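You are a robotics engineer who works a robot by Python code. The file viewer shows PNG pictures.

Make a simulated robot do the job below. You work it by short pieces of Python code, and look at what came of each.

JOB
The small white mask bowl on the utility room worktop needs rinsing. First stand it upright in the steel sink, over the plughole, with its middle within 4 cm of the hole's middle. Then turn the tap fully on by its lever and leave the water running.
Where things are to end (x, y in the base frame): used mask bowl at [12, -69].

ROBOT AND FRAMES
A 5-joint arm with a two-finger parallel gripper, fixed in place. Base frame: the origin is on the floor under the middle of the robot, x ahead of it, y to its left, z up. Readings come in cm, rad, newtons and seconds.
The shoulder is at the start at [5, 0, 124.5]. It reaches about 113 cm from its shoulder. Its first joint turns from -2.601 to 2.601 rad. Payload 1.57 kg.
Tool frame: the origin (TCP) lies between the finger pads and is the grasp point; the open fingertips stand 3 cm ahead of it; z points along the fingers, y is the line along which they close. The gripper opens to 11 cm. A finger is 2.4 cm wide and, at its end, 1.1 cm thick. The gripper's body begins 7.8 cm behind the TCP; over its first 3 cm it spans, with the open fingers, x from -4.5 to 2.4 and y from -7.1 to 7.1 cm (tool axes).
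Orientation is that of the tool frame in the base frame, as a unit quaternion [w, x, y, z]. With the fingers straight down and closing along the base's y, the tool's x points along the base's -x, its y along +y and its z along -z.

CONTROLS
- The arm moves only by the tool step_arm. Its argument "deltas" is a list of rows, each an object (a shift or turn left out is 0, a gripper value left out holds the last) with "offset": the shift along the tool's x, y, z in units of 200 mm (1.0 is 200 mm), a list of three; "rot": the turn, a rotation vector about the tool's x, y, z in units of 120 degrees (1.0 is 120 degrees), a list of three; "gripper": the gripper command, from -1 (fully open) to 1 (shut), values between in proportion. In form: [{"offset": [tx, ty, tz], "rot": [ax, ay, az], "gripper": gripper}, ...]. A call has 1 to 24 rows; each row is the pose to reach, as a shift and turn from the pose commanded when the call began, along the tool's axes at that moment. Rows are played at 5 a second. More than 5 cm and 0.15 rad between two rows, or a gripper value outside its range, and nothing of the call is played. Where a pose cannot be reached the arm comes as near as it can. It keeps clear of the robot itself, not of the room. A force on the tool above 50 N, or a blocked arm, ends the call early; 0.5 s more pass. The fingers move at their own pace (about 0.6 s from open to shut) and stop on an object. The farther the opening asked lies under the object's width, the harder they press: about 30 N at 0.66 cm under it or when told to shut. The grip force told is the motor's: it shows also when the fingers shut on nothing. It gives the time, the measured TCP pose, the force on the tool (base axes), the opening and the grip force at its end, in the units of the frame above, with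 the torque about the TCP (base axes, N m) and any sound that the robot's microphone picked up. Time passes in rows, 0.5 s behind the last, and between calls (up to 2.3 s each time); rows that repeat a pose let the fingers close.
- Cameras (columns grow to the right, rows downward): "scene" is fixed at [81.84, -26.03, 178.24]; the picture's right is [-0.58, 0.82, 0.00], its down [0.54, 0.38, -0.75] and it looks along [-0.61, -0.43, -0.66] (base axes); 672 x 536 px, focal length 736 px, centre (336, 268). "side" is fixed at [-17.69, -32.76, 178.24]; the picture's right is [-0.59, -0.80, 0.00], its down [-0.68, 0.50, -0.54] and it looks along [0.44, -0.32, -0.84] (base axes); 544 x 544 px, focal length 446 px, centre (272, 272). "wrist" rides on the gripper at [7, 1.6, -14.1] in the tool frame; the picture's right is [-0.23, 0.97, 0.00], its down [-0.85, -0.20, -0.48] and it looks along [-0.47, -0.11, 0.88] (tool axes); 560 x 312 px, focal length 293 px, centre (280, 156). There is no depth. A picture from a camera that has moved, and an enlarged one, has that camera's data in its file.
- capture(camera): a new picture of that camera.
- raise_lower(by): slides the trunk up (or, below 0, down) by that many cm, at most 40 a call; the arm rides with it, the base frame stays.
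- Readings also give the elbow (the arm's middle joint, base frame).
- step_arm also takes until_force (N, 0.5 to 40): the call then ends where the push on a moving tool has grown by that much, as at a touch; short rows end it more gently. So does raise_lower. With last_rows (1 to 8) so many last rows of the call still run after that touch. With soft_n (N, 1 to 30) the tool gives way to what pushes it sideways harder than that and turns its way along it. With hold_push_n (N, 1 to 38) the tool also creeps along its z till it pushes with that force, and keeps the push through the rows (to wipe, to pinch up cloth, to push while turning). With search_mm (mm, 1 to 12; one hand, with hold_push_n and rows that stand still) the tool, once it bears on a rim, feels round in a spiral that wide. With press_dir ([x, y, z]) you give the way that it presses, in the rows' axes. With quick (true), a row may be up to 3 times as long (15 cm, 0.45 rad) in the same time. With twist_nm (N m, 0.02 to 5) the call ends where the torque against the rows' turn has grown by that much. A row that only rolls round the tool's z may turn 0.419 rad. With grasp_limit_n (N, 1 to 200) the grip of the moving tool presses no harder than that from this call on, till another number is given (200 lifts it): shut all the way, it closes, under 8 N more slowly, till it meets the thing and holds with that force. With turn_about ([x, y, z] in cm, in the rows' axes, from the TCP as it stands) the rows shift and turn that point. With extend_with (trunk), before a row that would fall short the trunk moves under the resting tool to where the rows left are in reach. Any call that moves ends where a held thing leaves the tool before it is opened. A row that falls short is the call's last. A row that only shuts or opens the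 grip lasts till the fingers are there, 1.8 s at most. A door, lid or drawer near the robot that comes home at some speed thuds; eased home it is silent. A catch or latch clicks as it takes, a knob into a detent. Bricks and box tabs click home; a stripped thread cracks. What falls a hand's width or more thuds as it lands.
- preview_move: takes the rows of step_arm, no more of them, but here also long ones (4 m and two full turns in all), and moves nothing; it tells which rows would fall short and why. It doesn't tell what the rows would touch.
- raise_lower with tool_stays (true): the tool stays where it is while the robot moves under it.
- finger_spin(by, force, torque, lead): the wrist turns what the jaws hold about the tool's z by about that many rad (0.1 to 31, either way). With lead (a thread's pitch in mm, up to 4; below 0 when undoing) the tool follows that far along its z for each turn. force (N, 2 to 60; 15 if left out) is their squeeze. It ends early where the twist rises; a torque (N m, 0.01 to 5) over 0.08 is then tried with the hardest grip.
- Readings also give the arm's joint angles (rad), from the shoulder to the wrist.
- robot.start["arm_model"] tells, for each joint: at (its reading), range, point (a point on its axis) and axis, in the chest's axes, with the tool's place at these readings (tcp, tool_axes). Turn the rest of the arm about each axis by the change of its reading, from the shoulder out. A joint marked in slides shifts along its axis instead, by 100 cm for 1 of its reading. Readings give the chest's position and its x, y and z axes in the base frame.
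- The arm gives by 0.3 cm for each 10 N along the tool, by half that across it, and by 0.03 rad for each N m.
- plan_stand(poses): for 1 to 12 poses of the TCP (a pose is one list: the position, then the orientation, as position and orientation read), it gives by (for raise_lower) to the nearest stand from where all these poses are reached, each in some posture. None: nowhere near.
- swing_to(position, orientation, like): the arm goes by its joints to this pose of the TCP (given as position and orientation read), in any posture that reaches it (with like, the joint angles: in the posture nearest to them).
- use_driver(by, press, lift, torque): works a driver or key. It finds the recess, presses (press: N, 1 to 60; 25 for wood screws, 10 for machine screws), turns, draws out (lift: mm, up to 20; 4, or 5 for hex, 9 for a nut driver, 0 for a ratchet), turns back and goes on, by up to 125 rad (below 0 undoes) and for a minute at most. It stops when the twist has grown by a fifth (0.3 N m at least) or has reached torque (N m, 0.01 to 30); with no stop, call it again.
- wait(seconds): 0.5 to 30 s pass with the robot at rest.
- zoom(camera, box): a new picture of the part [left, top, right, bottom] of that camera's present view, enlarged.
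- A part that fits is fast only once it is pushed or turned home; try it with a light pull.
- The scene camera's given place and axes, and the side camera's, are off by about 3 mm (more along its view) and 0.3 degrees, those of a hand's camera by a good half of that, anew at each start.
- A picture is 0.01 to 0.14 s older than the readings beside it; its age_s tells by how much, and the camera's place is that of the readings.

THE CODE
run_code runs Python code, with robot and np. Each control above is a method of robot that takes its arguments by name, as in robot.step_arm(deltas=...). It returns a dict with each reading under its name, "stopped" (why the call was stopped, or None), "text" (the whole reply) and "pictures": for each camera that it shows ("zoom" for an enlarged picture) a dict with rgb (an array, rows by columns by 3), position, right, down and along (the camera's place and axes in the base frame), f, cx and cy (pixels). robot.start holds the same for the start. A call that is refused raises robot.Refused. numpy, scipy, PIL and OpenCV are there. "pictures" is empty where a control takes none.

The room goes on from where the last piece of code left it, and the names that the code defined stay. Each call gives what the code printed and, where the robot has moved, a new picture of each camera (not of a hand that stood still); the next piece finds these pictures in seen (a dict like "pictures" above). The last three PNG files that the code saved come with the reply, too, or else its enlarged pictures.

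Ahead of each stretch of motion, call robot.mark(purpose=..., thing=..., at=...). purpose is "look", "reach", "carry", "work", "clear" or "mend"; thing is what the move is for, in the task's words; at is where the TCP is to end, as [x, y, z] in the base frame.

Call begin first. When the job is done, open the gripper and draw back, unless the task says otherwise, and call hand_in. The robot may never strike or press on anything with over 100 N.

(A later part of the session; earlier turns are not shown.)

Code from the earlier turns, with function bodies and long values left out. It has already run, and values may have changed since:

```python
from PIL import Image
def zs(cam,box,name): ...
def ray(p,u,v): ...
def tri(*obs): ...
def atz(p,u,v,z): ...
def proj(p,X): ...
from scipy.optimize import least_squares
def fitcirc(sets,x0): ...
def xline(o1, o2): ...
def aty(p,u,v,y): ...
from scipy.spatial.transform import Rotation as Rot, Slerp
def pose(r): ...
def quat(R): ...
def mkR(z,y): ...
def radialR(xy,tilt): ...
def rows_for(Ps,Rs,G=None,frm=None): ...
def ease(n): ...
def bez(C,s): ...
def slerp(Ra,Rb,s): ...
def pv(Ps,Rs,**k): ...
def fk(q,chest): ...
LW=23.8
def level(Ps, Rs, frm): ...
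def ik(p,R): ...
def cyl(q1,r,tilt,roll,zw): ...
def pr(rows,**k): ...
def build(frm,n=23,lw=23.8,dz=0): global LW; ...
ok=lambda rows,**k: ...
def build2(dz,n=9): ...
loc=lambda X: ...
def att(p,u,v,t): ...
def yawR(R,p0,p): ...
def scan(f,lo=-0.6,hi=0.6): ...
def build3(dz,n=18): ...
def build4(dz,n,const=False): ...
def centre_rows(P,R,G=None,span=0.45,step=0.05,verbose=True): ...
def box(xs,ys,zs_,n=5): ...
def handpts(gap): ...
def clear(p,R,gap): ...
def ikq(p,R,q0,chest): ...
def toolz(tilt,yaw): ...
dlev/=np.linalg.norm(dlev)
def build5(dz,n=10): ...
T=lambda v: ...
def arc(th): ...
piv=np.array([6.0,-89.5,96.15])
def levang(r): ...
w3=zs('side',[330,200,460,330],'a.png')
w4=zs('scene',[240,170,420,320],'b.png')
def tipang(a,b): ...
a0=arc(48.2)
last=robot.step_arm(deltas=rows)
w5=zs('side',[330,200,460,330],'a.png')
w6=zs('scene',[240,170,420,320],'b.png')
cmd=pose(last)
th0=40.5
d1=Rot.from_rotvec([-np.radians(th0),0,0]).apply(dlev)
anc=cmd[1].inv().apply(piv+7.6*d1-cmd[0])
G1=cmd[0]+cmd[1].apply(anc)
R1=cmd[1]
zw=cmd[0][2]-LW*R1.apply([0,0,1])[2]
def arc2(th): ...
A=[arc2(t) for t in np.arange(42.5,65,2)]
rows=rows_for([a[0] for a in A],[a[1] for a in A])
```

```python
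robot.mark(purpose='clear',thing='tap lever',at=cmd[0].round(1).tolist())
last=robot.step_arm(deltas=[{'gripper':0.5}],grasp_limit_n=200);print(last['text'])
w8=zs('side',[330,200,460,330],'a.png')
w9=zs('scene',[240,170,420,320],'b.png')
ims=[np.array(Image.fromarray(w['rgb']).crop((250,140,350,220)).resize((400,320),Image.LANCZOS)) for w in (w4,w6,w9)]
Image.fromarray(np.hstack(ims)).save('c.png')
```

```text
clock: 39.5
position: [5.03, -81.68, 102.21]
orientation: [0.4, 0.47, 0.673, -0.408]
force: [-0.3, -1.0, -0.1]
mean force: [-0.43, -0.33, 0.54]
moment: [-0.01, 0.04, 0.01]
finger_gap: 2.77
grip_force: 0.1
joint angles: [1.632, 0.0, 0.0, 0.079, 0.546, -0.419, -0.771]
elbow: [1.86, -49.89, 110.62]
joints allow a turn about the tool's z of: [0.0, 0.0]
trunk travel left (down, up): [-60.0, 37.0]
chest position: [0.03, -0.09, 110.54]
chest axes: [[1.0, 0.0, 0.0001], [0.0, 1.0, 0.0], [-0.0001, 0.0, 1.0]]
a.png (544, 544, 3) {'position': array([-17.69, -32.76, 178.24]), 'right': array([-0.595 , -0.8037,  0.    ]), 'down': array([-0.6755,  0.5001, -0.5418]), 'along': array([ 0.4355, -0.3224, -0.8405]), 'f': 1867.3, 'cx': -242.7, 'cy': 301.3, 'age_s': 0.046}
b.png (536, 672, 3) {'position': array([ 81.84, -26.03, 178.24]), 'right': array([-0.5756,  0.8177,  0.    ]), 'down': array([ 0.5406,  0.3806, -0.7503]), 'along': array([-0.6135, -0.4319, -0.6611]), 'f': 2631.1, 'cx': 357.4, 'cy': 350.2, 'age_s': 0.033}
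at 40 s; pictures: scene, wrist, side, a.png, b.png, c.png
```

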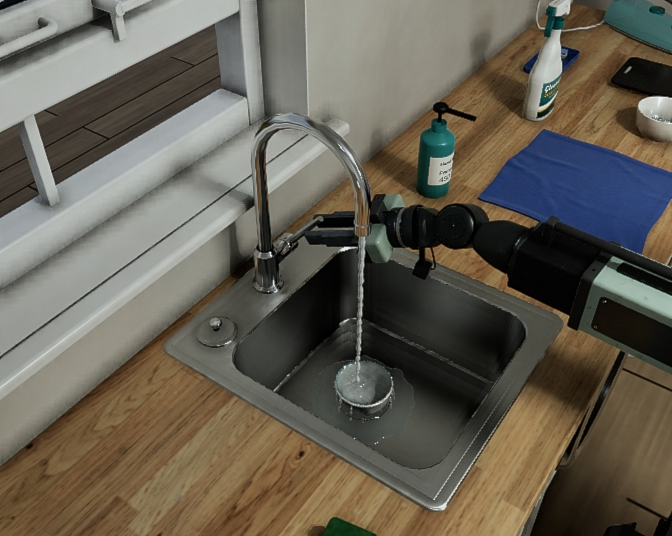

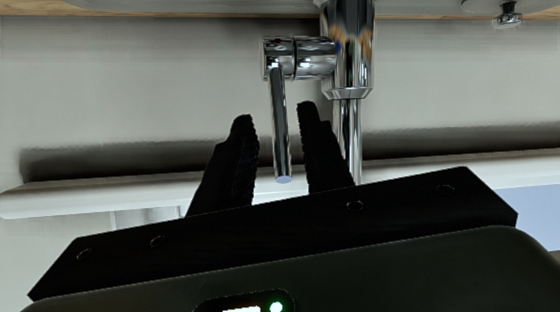

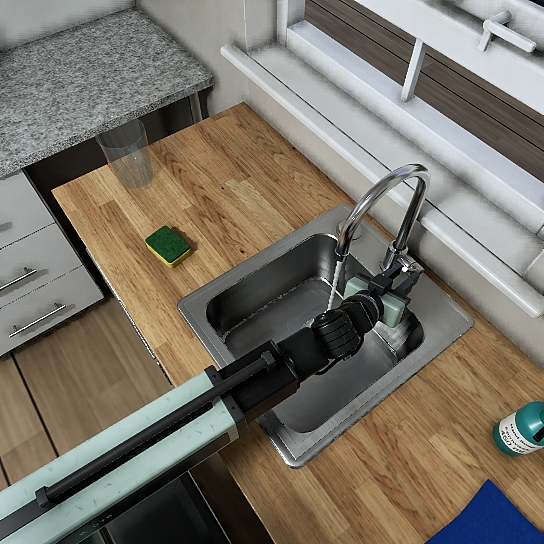

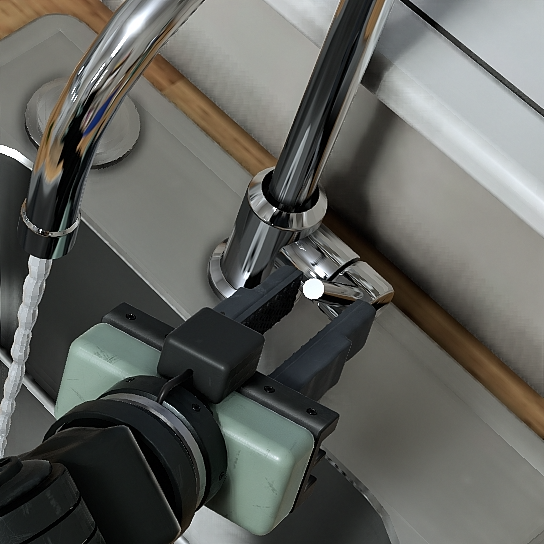

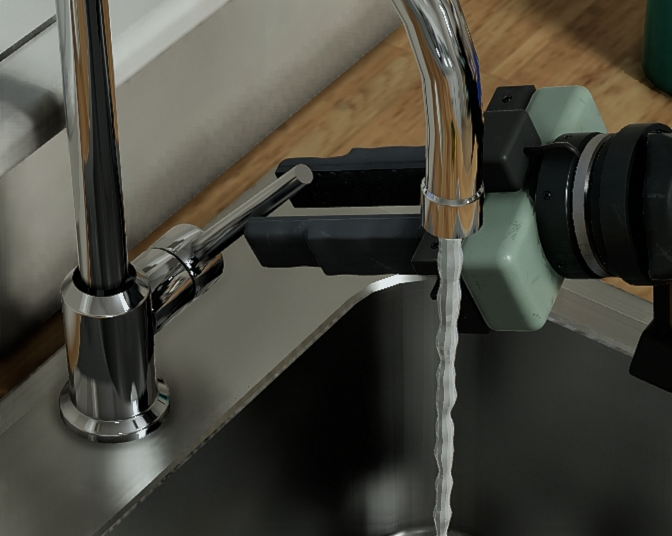

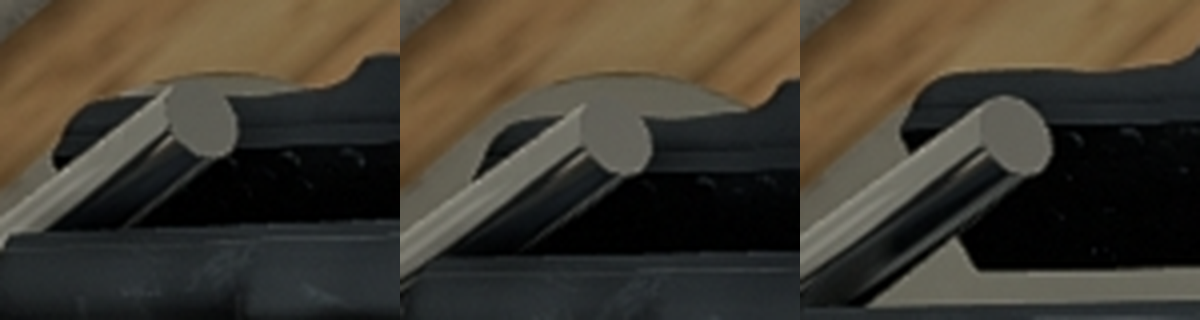

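```python
cmd=pose(last)
def intool(p,u,v,x):
    o,d=ray(p,u,v);o=cmd[1].inv().apply(o-cmd[0]);d=cmd[1].inv().apply(d);return (o+d*(x-o[0])/d[0]).round(2)
print('rail ends',intool(w8,121,301,-2),intool(w8,338,416,-2))
wr=seen['wrist'];print('lever tip (wrist)',aty(wr,283,179,-82.8).round(2),'mid',aty(wr,279,110,-86.3).round(2))
th0=40.2
ANC=np.array([0.25,0,1.1]);SG=8.7
zw=cmd[0][2]-LW*cmd[1].apply([0,0,1])[2];print(zw)
def arc3(th,phi=7,px=5.95):
    Q=Rot.from_rotvec([-np.radians(th),0,0]);d=Q.apply(dlev);G=np.array([px,*piv[1:]])+SG*d
    c=np.array([1.,0,0])-d*d[0];c/=np.linalg.norm(c);c=Rot.from_rotvec(d*np.radians(phi)).apply(c)
    Rb=mkR(-d,c)
    f=lambda a:[(G+(Rb*Rot.from_rotvec([0,a[0],0])).apply(np.array([0,0,-LW])-ANC))[2]-zw]
    a=least_squares(f,[0.]).x[0];R=Rb*Rot.from_rotvec([0,a,0]);return G-R.apply(ANC),R
for th in (40.2,45,50,60,70,80,90):
    p,R=arc3(th);H=p+R.apply(handpts(1.1))
    print(th,p.round(1),np.array(clear(p,R,2.8)),'stream',np.hypot(H[:,0]-12,H[:,1]+70.4).min().round(1),np.round(ikq(p,R,last['joint angles'],110.5)[0],2))
pg,Rg2=arc3(th0);s=ease(4)
P=level(cmd[0]+(pg-cmd[0])*s[:,None],slerp(cmd[1],Rg2,s),cmd);R=slerp(cmd[1],Rg2,s)
rows=rows_for(P,R,0.5);print(pr(rows),(cmd[1].inv()*Rg2).magnitude())
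```

```text
rail ends [-2.    5.82 -7.38] [-2.   -5.36 -7.51]
lever tip (wrist) [  5.31 -82.8  104.19] mid [  5.76 -86.3  100.14]
110.47486539443943
40.2 [  5.3 -82.9 103.3] [ 3.2  9.2 19.2] stream 2.2 [ 1.61  0.    0.    0.08  0.48 -0.34 -0.54]
45 [  5.3 -82.4 102.9] [ 3.3  8.7 19. ] stream 2.0 [ 1.61  0.    0.    0.08  0.43 -0.36 -0.5 ]
50 [  5.3 -81.9 102.3] [ 3.5  8.1 18.8] stream 1.7 [ 1.6   0.    0.    0.08  0.37 -0.37 -0.45]
60 [  5.4 -81.1 101.2] [ 3.8  6.8 18.3] stream 1.3 [ 1.6   0.    0.    0.07  0.25 -0.42 -0.35]
70 [  5.4 -80.5  99.8] [ 3.8  5.5 17.9] stream 0.9 [ 1.58  0.    0.    0.07  0.13 -0.47 -0.25]
80 [  5.4 -80.1  98.4] [ 3.8  4.3 17.4] stream 0.5 [ 1.57  0.    0.    0.08  0.03 -0.53 -0.16]
90 [  5.5 -80.1  97. ] [ 4.2  3.3 17. ] stream 0.4 [ 1.56  0.    0.    0.08 -0.06 -0.6  -0.08]
every row is in reach 0.17832569619803723
at 40 s; pictures: scene, wrist, side
```

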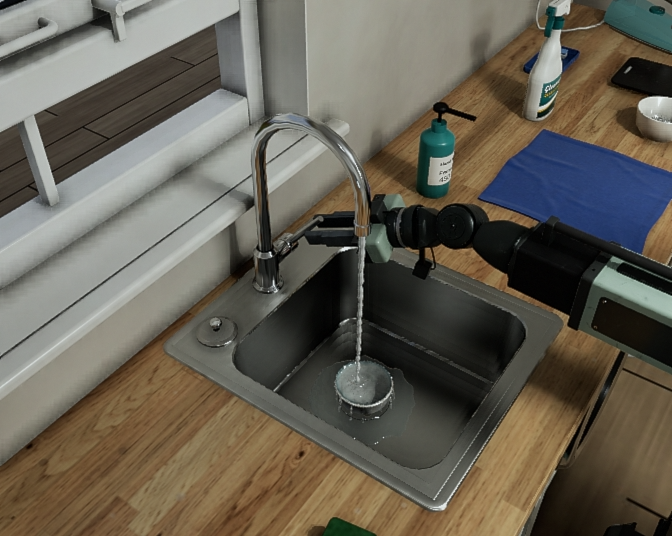

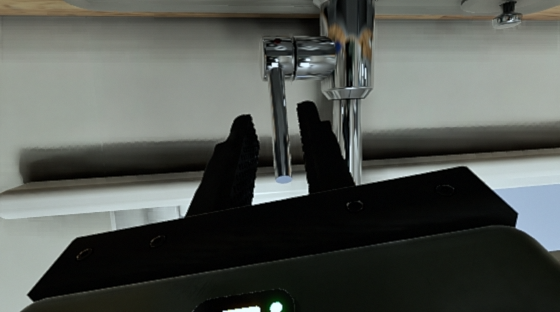

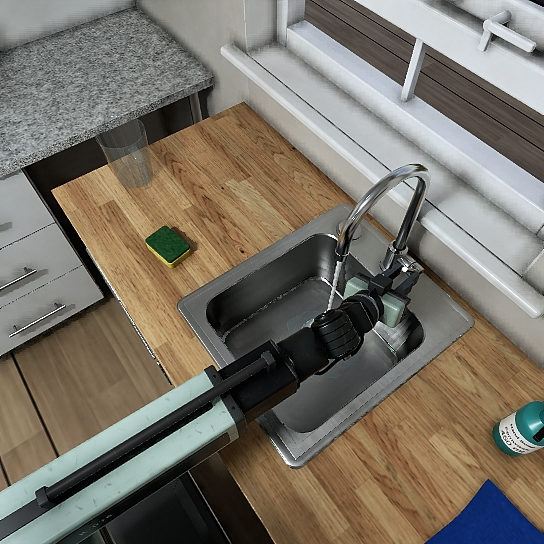

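```python
robot.mark(purpose='reach',thing='tap lever',at=pg.round(1).tolist())
rows=rows+[dict(rows[-1],gripper=1)]
last=robot.step_arm(deltas=rows);print(last['text'])
wa=robot.zoom(camera='scene',box=[240,170,420,320])['pictures']['zoom']
if last['stopped'] is None and 0.7<last['finger_gap']<1.5 and np.linalg.norm(last['force'])<10:
    A=[arc3(t) for t in np.arange(42,61,2)];rows=rows_for([a[0] for a in A],[a[1] for a in A],frm=arc3(th0));print(pr(rows))
    robot.mark(purpose='work',thing='tap lever',at=A[-1][0].round(1).tolist())
    last=robot.step_arm(deltas=rows,until_force=19);print(last['text'])
w8=zs('side',[330,200,460,330],'a.png')
wb=zs('scene',[240,170,420,320],'b.png')
ims=[np.array(Image.fromarray(w['rgb']).crop((250,140,350,220)).resize((400,320),Image.LANCZOS)) for w in (w9,wa,wb)]
Image.fromarray(np.hstack(ims)).save('c.png')
```

```text
clock: 41.4
position: [5.44, -82.75, 103.05]
orientation: [0.432, 0.524, 0.618, -0.396]
force: [0.1, -0.3, 0.3]
moment: [0.13, -0.21, 0.1]
finger_gap: 1.15
grip_force: 30.2
joint angles: [1.611, 0.0, 0.0, 0.084, 0.471, -0.36, -0.538]
elbow: [2.71, -50.4, 110.45]
joints allow a turn about the tool's z of: [3.491, -2.443]
trunk travel left (down, up): [-60.0, 37.0]
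chest position: [0.03, -0.09, 110.54]
chest axes: [[1.0, 0.0, 0.0001], [0.0, 1.0, 0.0], [-0.0001, 0.0, 1.0]]
every row is in reach
clock: 42.9
position: [5.36, -82.7, 102.88]
orientation: [0.433, 0.523, 0.62, -0.393]
force: [0.9, 0.6, 3.7]
moment: [-0.04, -0.05, 0.19]
finger_gap: 1.15
grip_force: 30.3
joint angles: [1.611, 0.0, 0.0, 0.084, 0.469, -0.363, -0.534]
elbow: [3.13, -50.41, 110.51]
joints allow a turn about the tool's z of: [3.491, -2.443]
trunk travel left (down, up): [-60.0, 37.0]
chest position: [0.03, -0.06, 110.53]
chest axes: [[1.0, 0.0, 0.0001], [0.0, 1.0, -0.0003], [-0.0001, 0.0003, 1.0]]
stopped in row 4: the force on the tool changed by as much as was asked; the commanded pose now lies on the row's line, as far along as the tool got
a.png (544, 544, 3) {'position': array([-17.69, -32.76, 178.24]), 'right': array([-0.595 , -0.8037,  0.    ]), 'down': array([-0.6755,  0.5001, -0.5418]), 'along': array([ 0.4355, -0.3224, -0.8405]), 'f': 1867.3, 'cx': -242.7, 'cy': 301.3, 'age_s': 0.016}
b.png (536, 672, 3) {'position': array([ 81.84, -26.03, 178.24]), 'right': array([-0.5756,  0.8177,  0.    ]), 'down': array([ 0.5406,  0.3806, -0.7503]), 'along': array([-0.6135, -0.4319, -0.6611]), 'f': 2631.1, 'cx': 357.4, 'cy': 350.2, 'age_s': 0.036}
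at 43 s; pictures: scene, wrist, side, a.png, b.png, c.png
```

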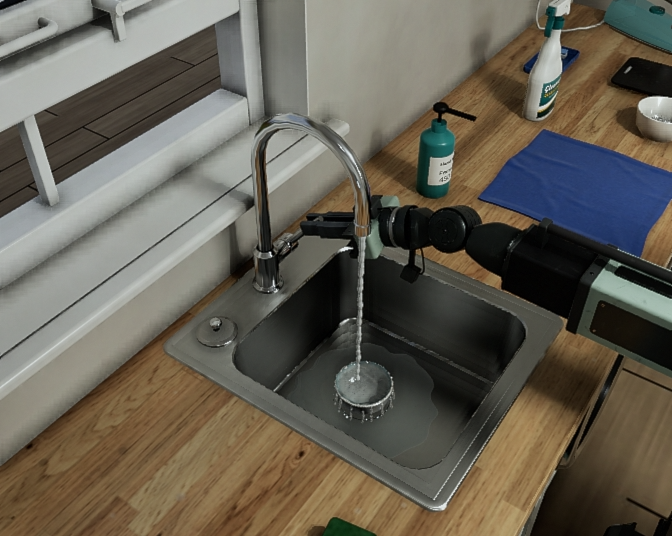

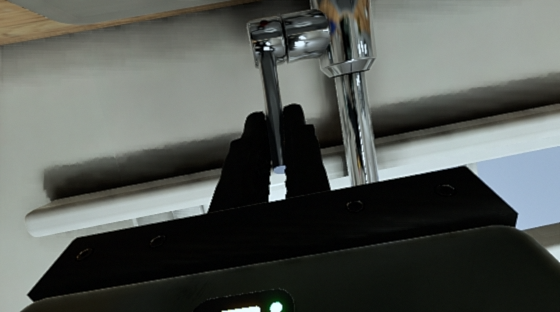

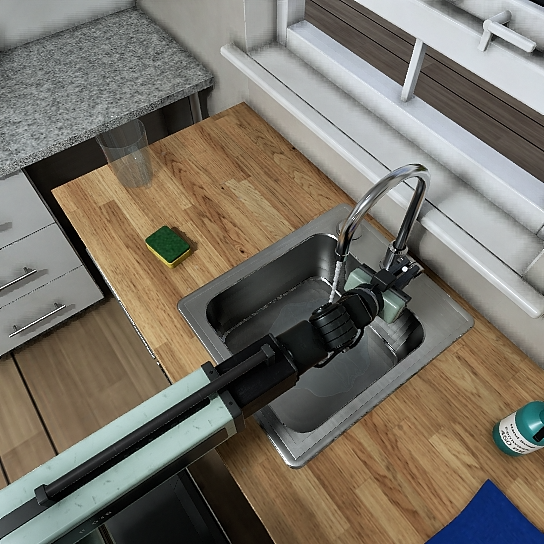

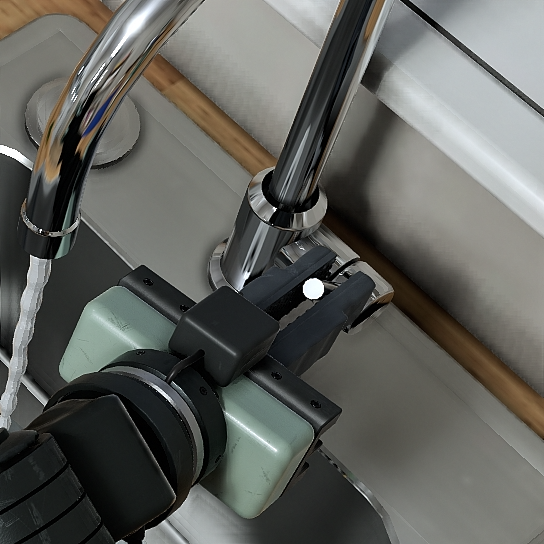

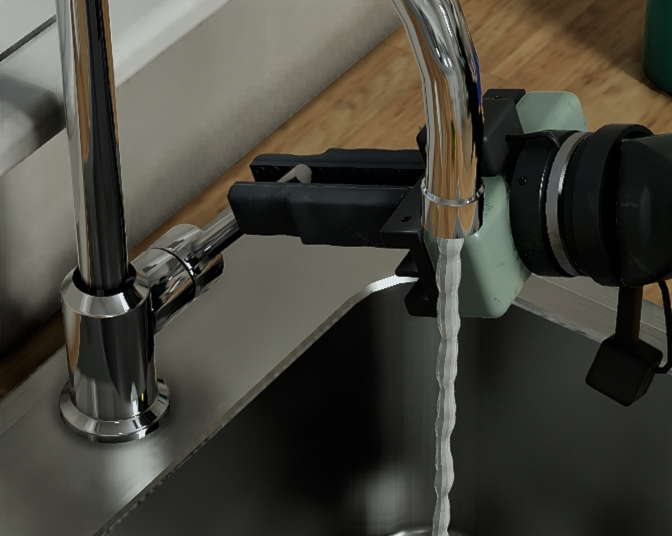

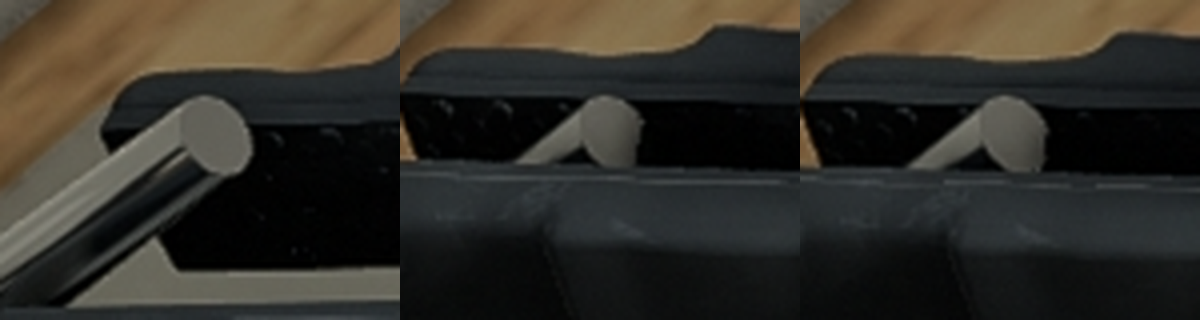

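```python
robot.mark(purpose='clear',thing='tap lever',at=[-9,-74.5,102.9])
last=robot.step_arm(deltas=[{'gripper':0.4}]);print(last['text'])
cmd=pose(last)
n=14;s=ease(n)
def build6(dz):
    P=bez([cmd[0],[4.8,-75,cmd[0][2]],[3.5,-75,cmd[0][2]],[-9,-74.5,cmd[0][2]]],s);P[:,2]+=dz*s
    R=[cmd[1]]*n
    G=[0.4 if p[0]>2.5 else -1 for p in P]
    return rows_for(P,R,G),P,R,G
rows,P,R,G=build6(0)
Lp=np.array([piv+x*Rot.from_rotvec([-np.radians(40.2),0,0]).apply(dlev) for x in np.linspace(2,10.5,18)])
for p,r,g in zip(P,R,G):
    H=p+r.apply(handpts(5.5*(1-g)))
    print(p.round(1),g,'lever',(np.linalg.norm(H[:,None]-Lp[None],axis=2).min()-0.55).round(1),'stream',np.hypot(H[:,0]-12,H[:,1]+70.4).min().round(1),np.array(clear(p,r,5.5*(1-g))),round(ik(p,r)[1],3))
print(scan(lambda dz:build6(dz)[0]))
```

```text
clock: 44.0
position: [5.51, -82.84, 103.07]
orientation: [0.434, 0.523, 0.619, -0.394]
force: [-0.6, -0.4, -0.6]
mean force: [0.03, 1.1, -0.13]
moment: [0.01, 0.0, 0.0]
finger_gap: 3.35
grip_force: 0.0
joint angles: [1.611, 0.0, 0.0, 0.084, 0.469, -0.36, -0.534]
elbow: [3.08, -50.39, 110.34]
joints allow a turn about the tool's z of: [3.491, -2.443]
trunk travel left (down, up): [-60.0, 37.0]
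chest position: [0.03, -0.09, 110.54]
chest axes: [[1.0, 0.0, 0.0001], [0.0, 1.0, 0.0], [-0.0001, 0.0, 1.0]]
[  5.5 -82.6 103.1] 0.4 lever 0.9 stream 2.0 [ 3.2  8.9 19.2] 0.082
[  5.4 -81.9 103.1] 0.4 lever 0.9 stream 2.0 [ 3.1  8.9 19.2] 0.075
[  5.3 -80.7 103.1] 0.4 lever 0.9 stream 2.0 [ 3.3  9.  19.2] 0.064
[  5.  -79.2 103.1] 0.4 lever 1.1 stream 2.0 [ 3.8  9.4 19.3] 0.049
[  4.3 -77.5 103.1] 0.4 lever 2.2 stream 2.6 [ 4.5  9.4 19.5] 0.032
[  2.8 -76.  103.1] 0.4 lever 3.4 stream 4.4 [ 5.6  8.4 20. ] 0.018
[  0.8 -75.3 103.1] -1 lever 4.8 stream 4.5 [ 6.4  7.2 20.7] 0.013
[ -1.4 -74.9 103.1] -1 lever 5.0 stream 6.6 [ 8.   6.4 21.4] 0.013
[ -3.4 -74.8 103.1] -1 lever 5.6 stream 8.7 [ 9.7  6.3 22.3] 0.016
[ -5.3 -74.7 103.1] -1 lever 6.4 stream 10.5 [11.3  6.2 23.1] 0.019
[ -6.9 -74.6 103.1] -1 lever 7.4 stream 12.0 [12.7  6.2 23.5] 0.022
[ -8.  -74.5 103.1] -1 lever 8.2 stream 13.2 [13.8  6.2 23.9] 0.025
[ -8.8 -74.5 103.1] -1 lever 8.8 stream 13.9 [14.4  6.2 24.2] 0.027
[ -9.  -74.5 103.1] -1 lever 9.0 stream 14.1 [14.6  6.2 24.3] 0.028
[-0.35, -0.3, -0.25, -0.2, -0.15, -0.1, -0.05, 0.0, 0.05, 0.1, 0.15, 0.2, 0.25, 0.3, 0.35]
at 46 s; pictures: scene, wrist, side
```

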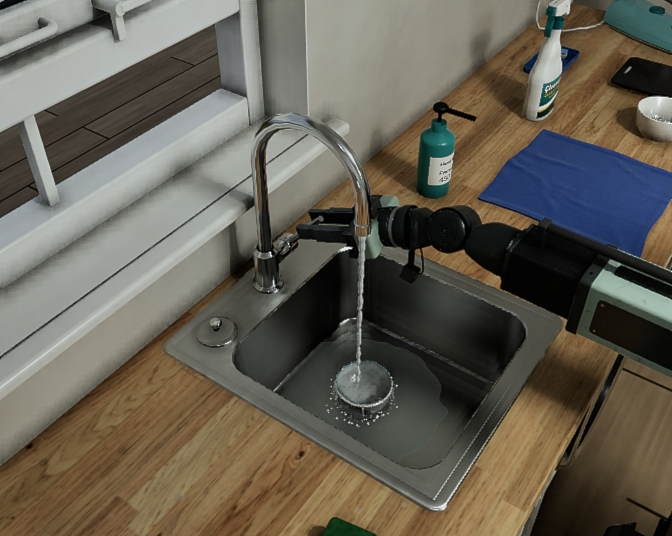

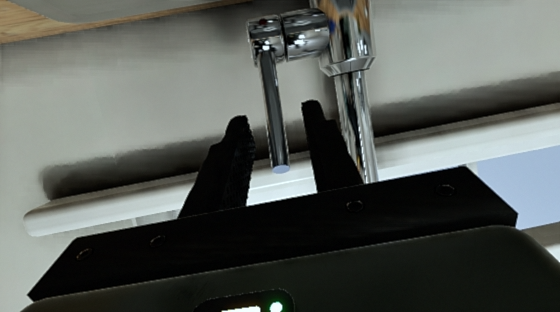

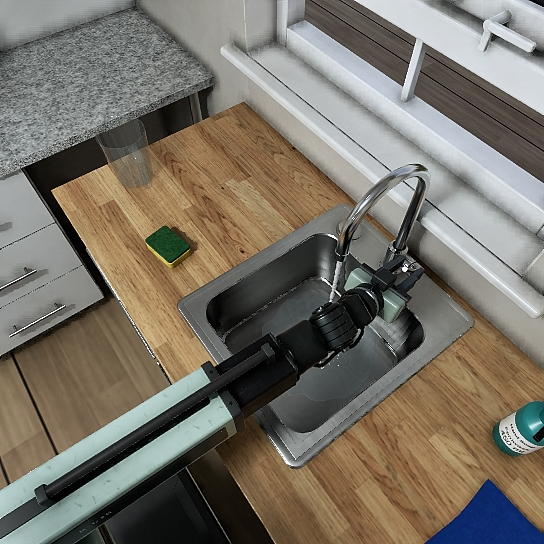

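```python
last=robot.step_arm(deltas=rows);print(last['text'])
wc=zs('scene',[240,170,420,320],'a.png')
wd=zs('scene',[320,345,410,430],'b.png')
ims=[np.array(Image.fromarray(w['rgb']).crop((250,140,350,220)).resize((400,320),Image.LANCZOS)) for w in (w9,wc)]
Image.fromarray(np.hstack(ims)).save('c.png')
```

```text
clock: 51.2
position: [-9.15, -74.35, 103.01]
orientation: [0.435, 0.523, 0.619, -0.393]
force: [0.3, 0.6, 0.3]
moment: [0.0, -0.01, 0.03]
finger_gap: 11.0
grip_force: 0.0
joint angles: [1.888, 0.0, 0.0, 0.026, 0.923, -0.543, -1.03]
elbow: [-9.08, -42.4, 110.43]
joints allow a turn about the tool's z of: [4.014, -1.92]
trunk travel left (down, up): [-60.0, 37.0]
chest position: [0.02, -0.09, 110.54]
chest axes: [[1.0, 0.0, 0.0002], [0.0, 1.0, 0.0], [-0.0002, 0.0, 1.0]]
a.png (536, 672, 3) {'position': array([ 81.84, -26.03, 178.24]), 'right': array([-0.5756,  0.8177,  0.    ]), 'down': array([ 0.5406,  0.3806, -0.7503]), 'along': array([-0.6135, -0.4319, -0.6611]), 'f': 2631.1, 'cx': 357.4, 'cy': 350.2, 'age_s': 0.021}
b.png (536, 672, 3) {'position': array([ 81.84, -26.03, 178.24]), 'right': array([-0.5756,  0.8177,  0.    ]), 'down': array([ 0.5406,  0.3806, -0.7503]), 'along': array([-0.6135, -0.4319, -0.6611]), 'f': 4643.2, 'cx': 153.1, 'cy': -485.6, 'age_s': 0.046}
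at 52 s; pictures: scene, wrist, side, a.png, b.png, c.png
```

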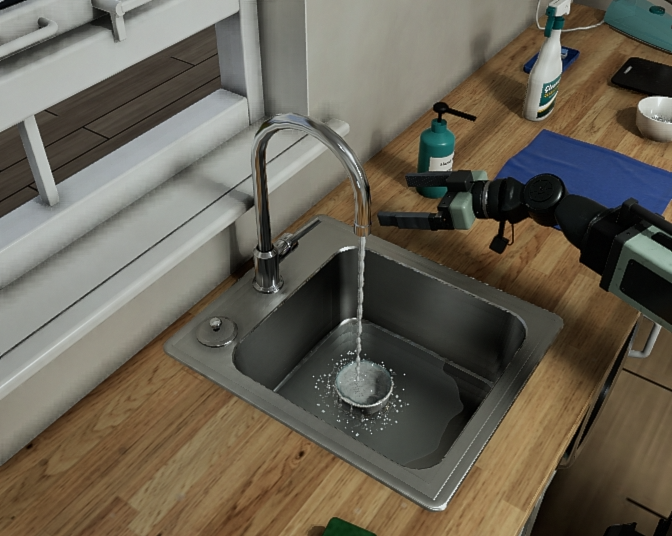

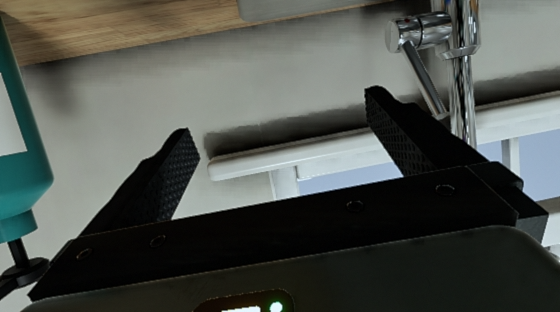

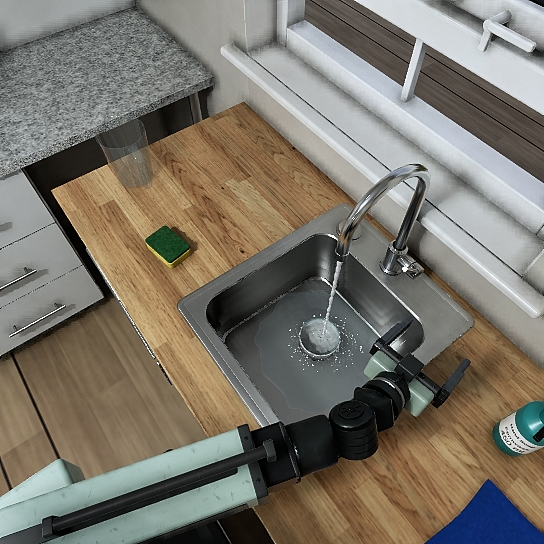

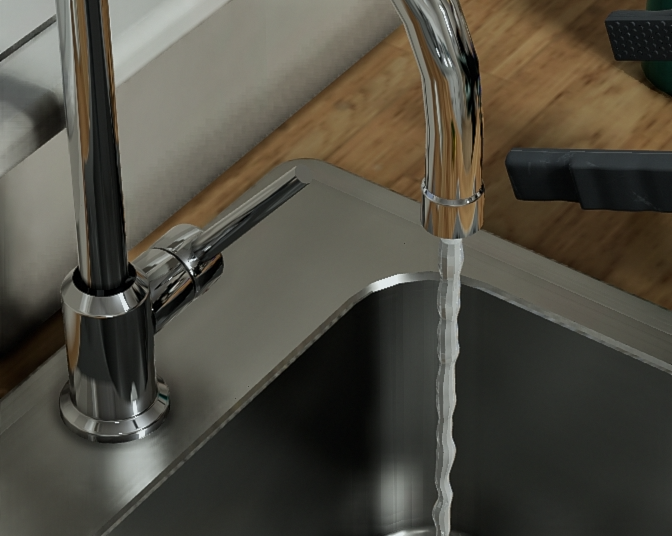

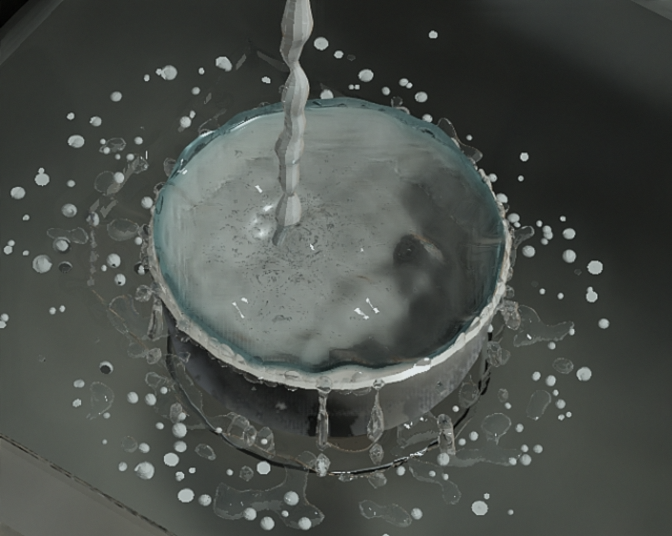

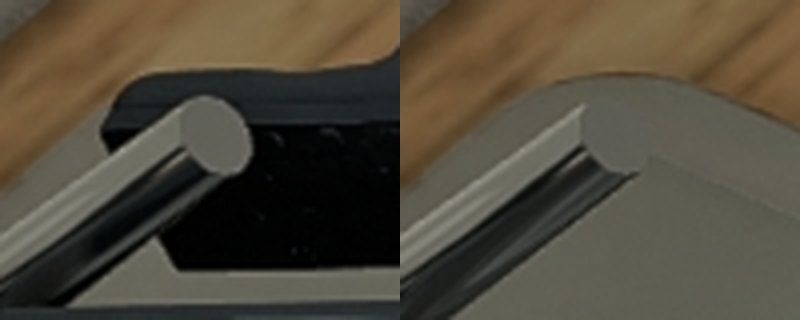

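Request:
hand_in()

```text
Handed in.
```

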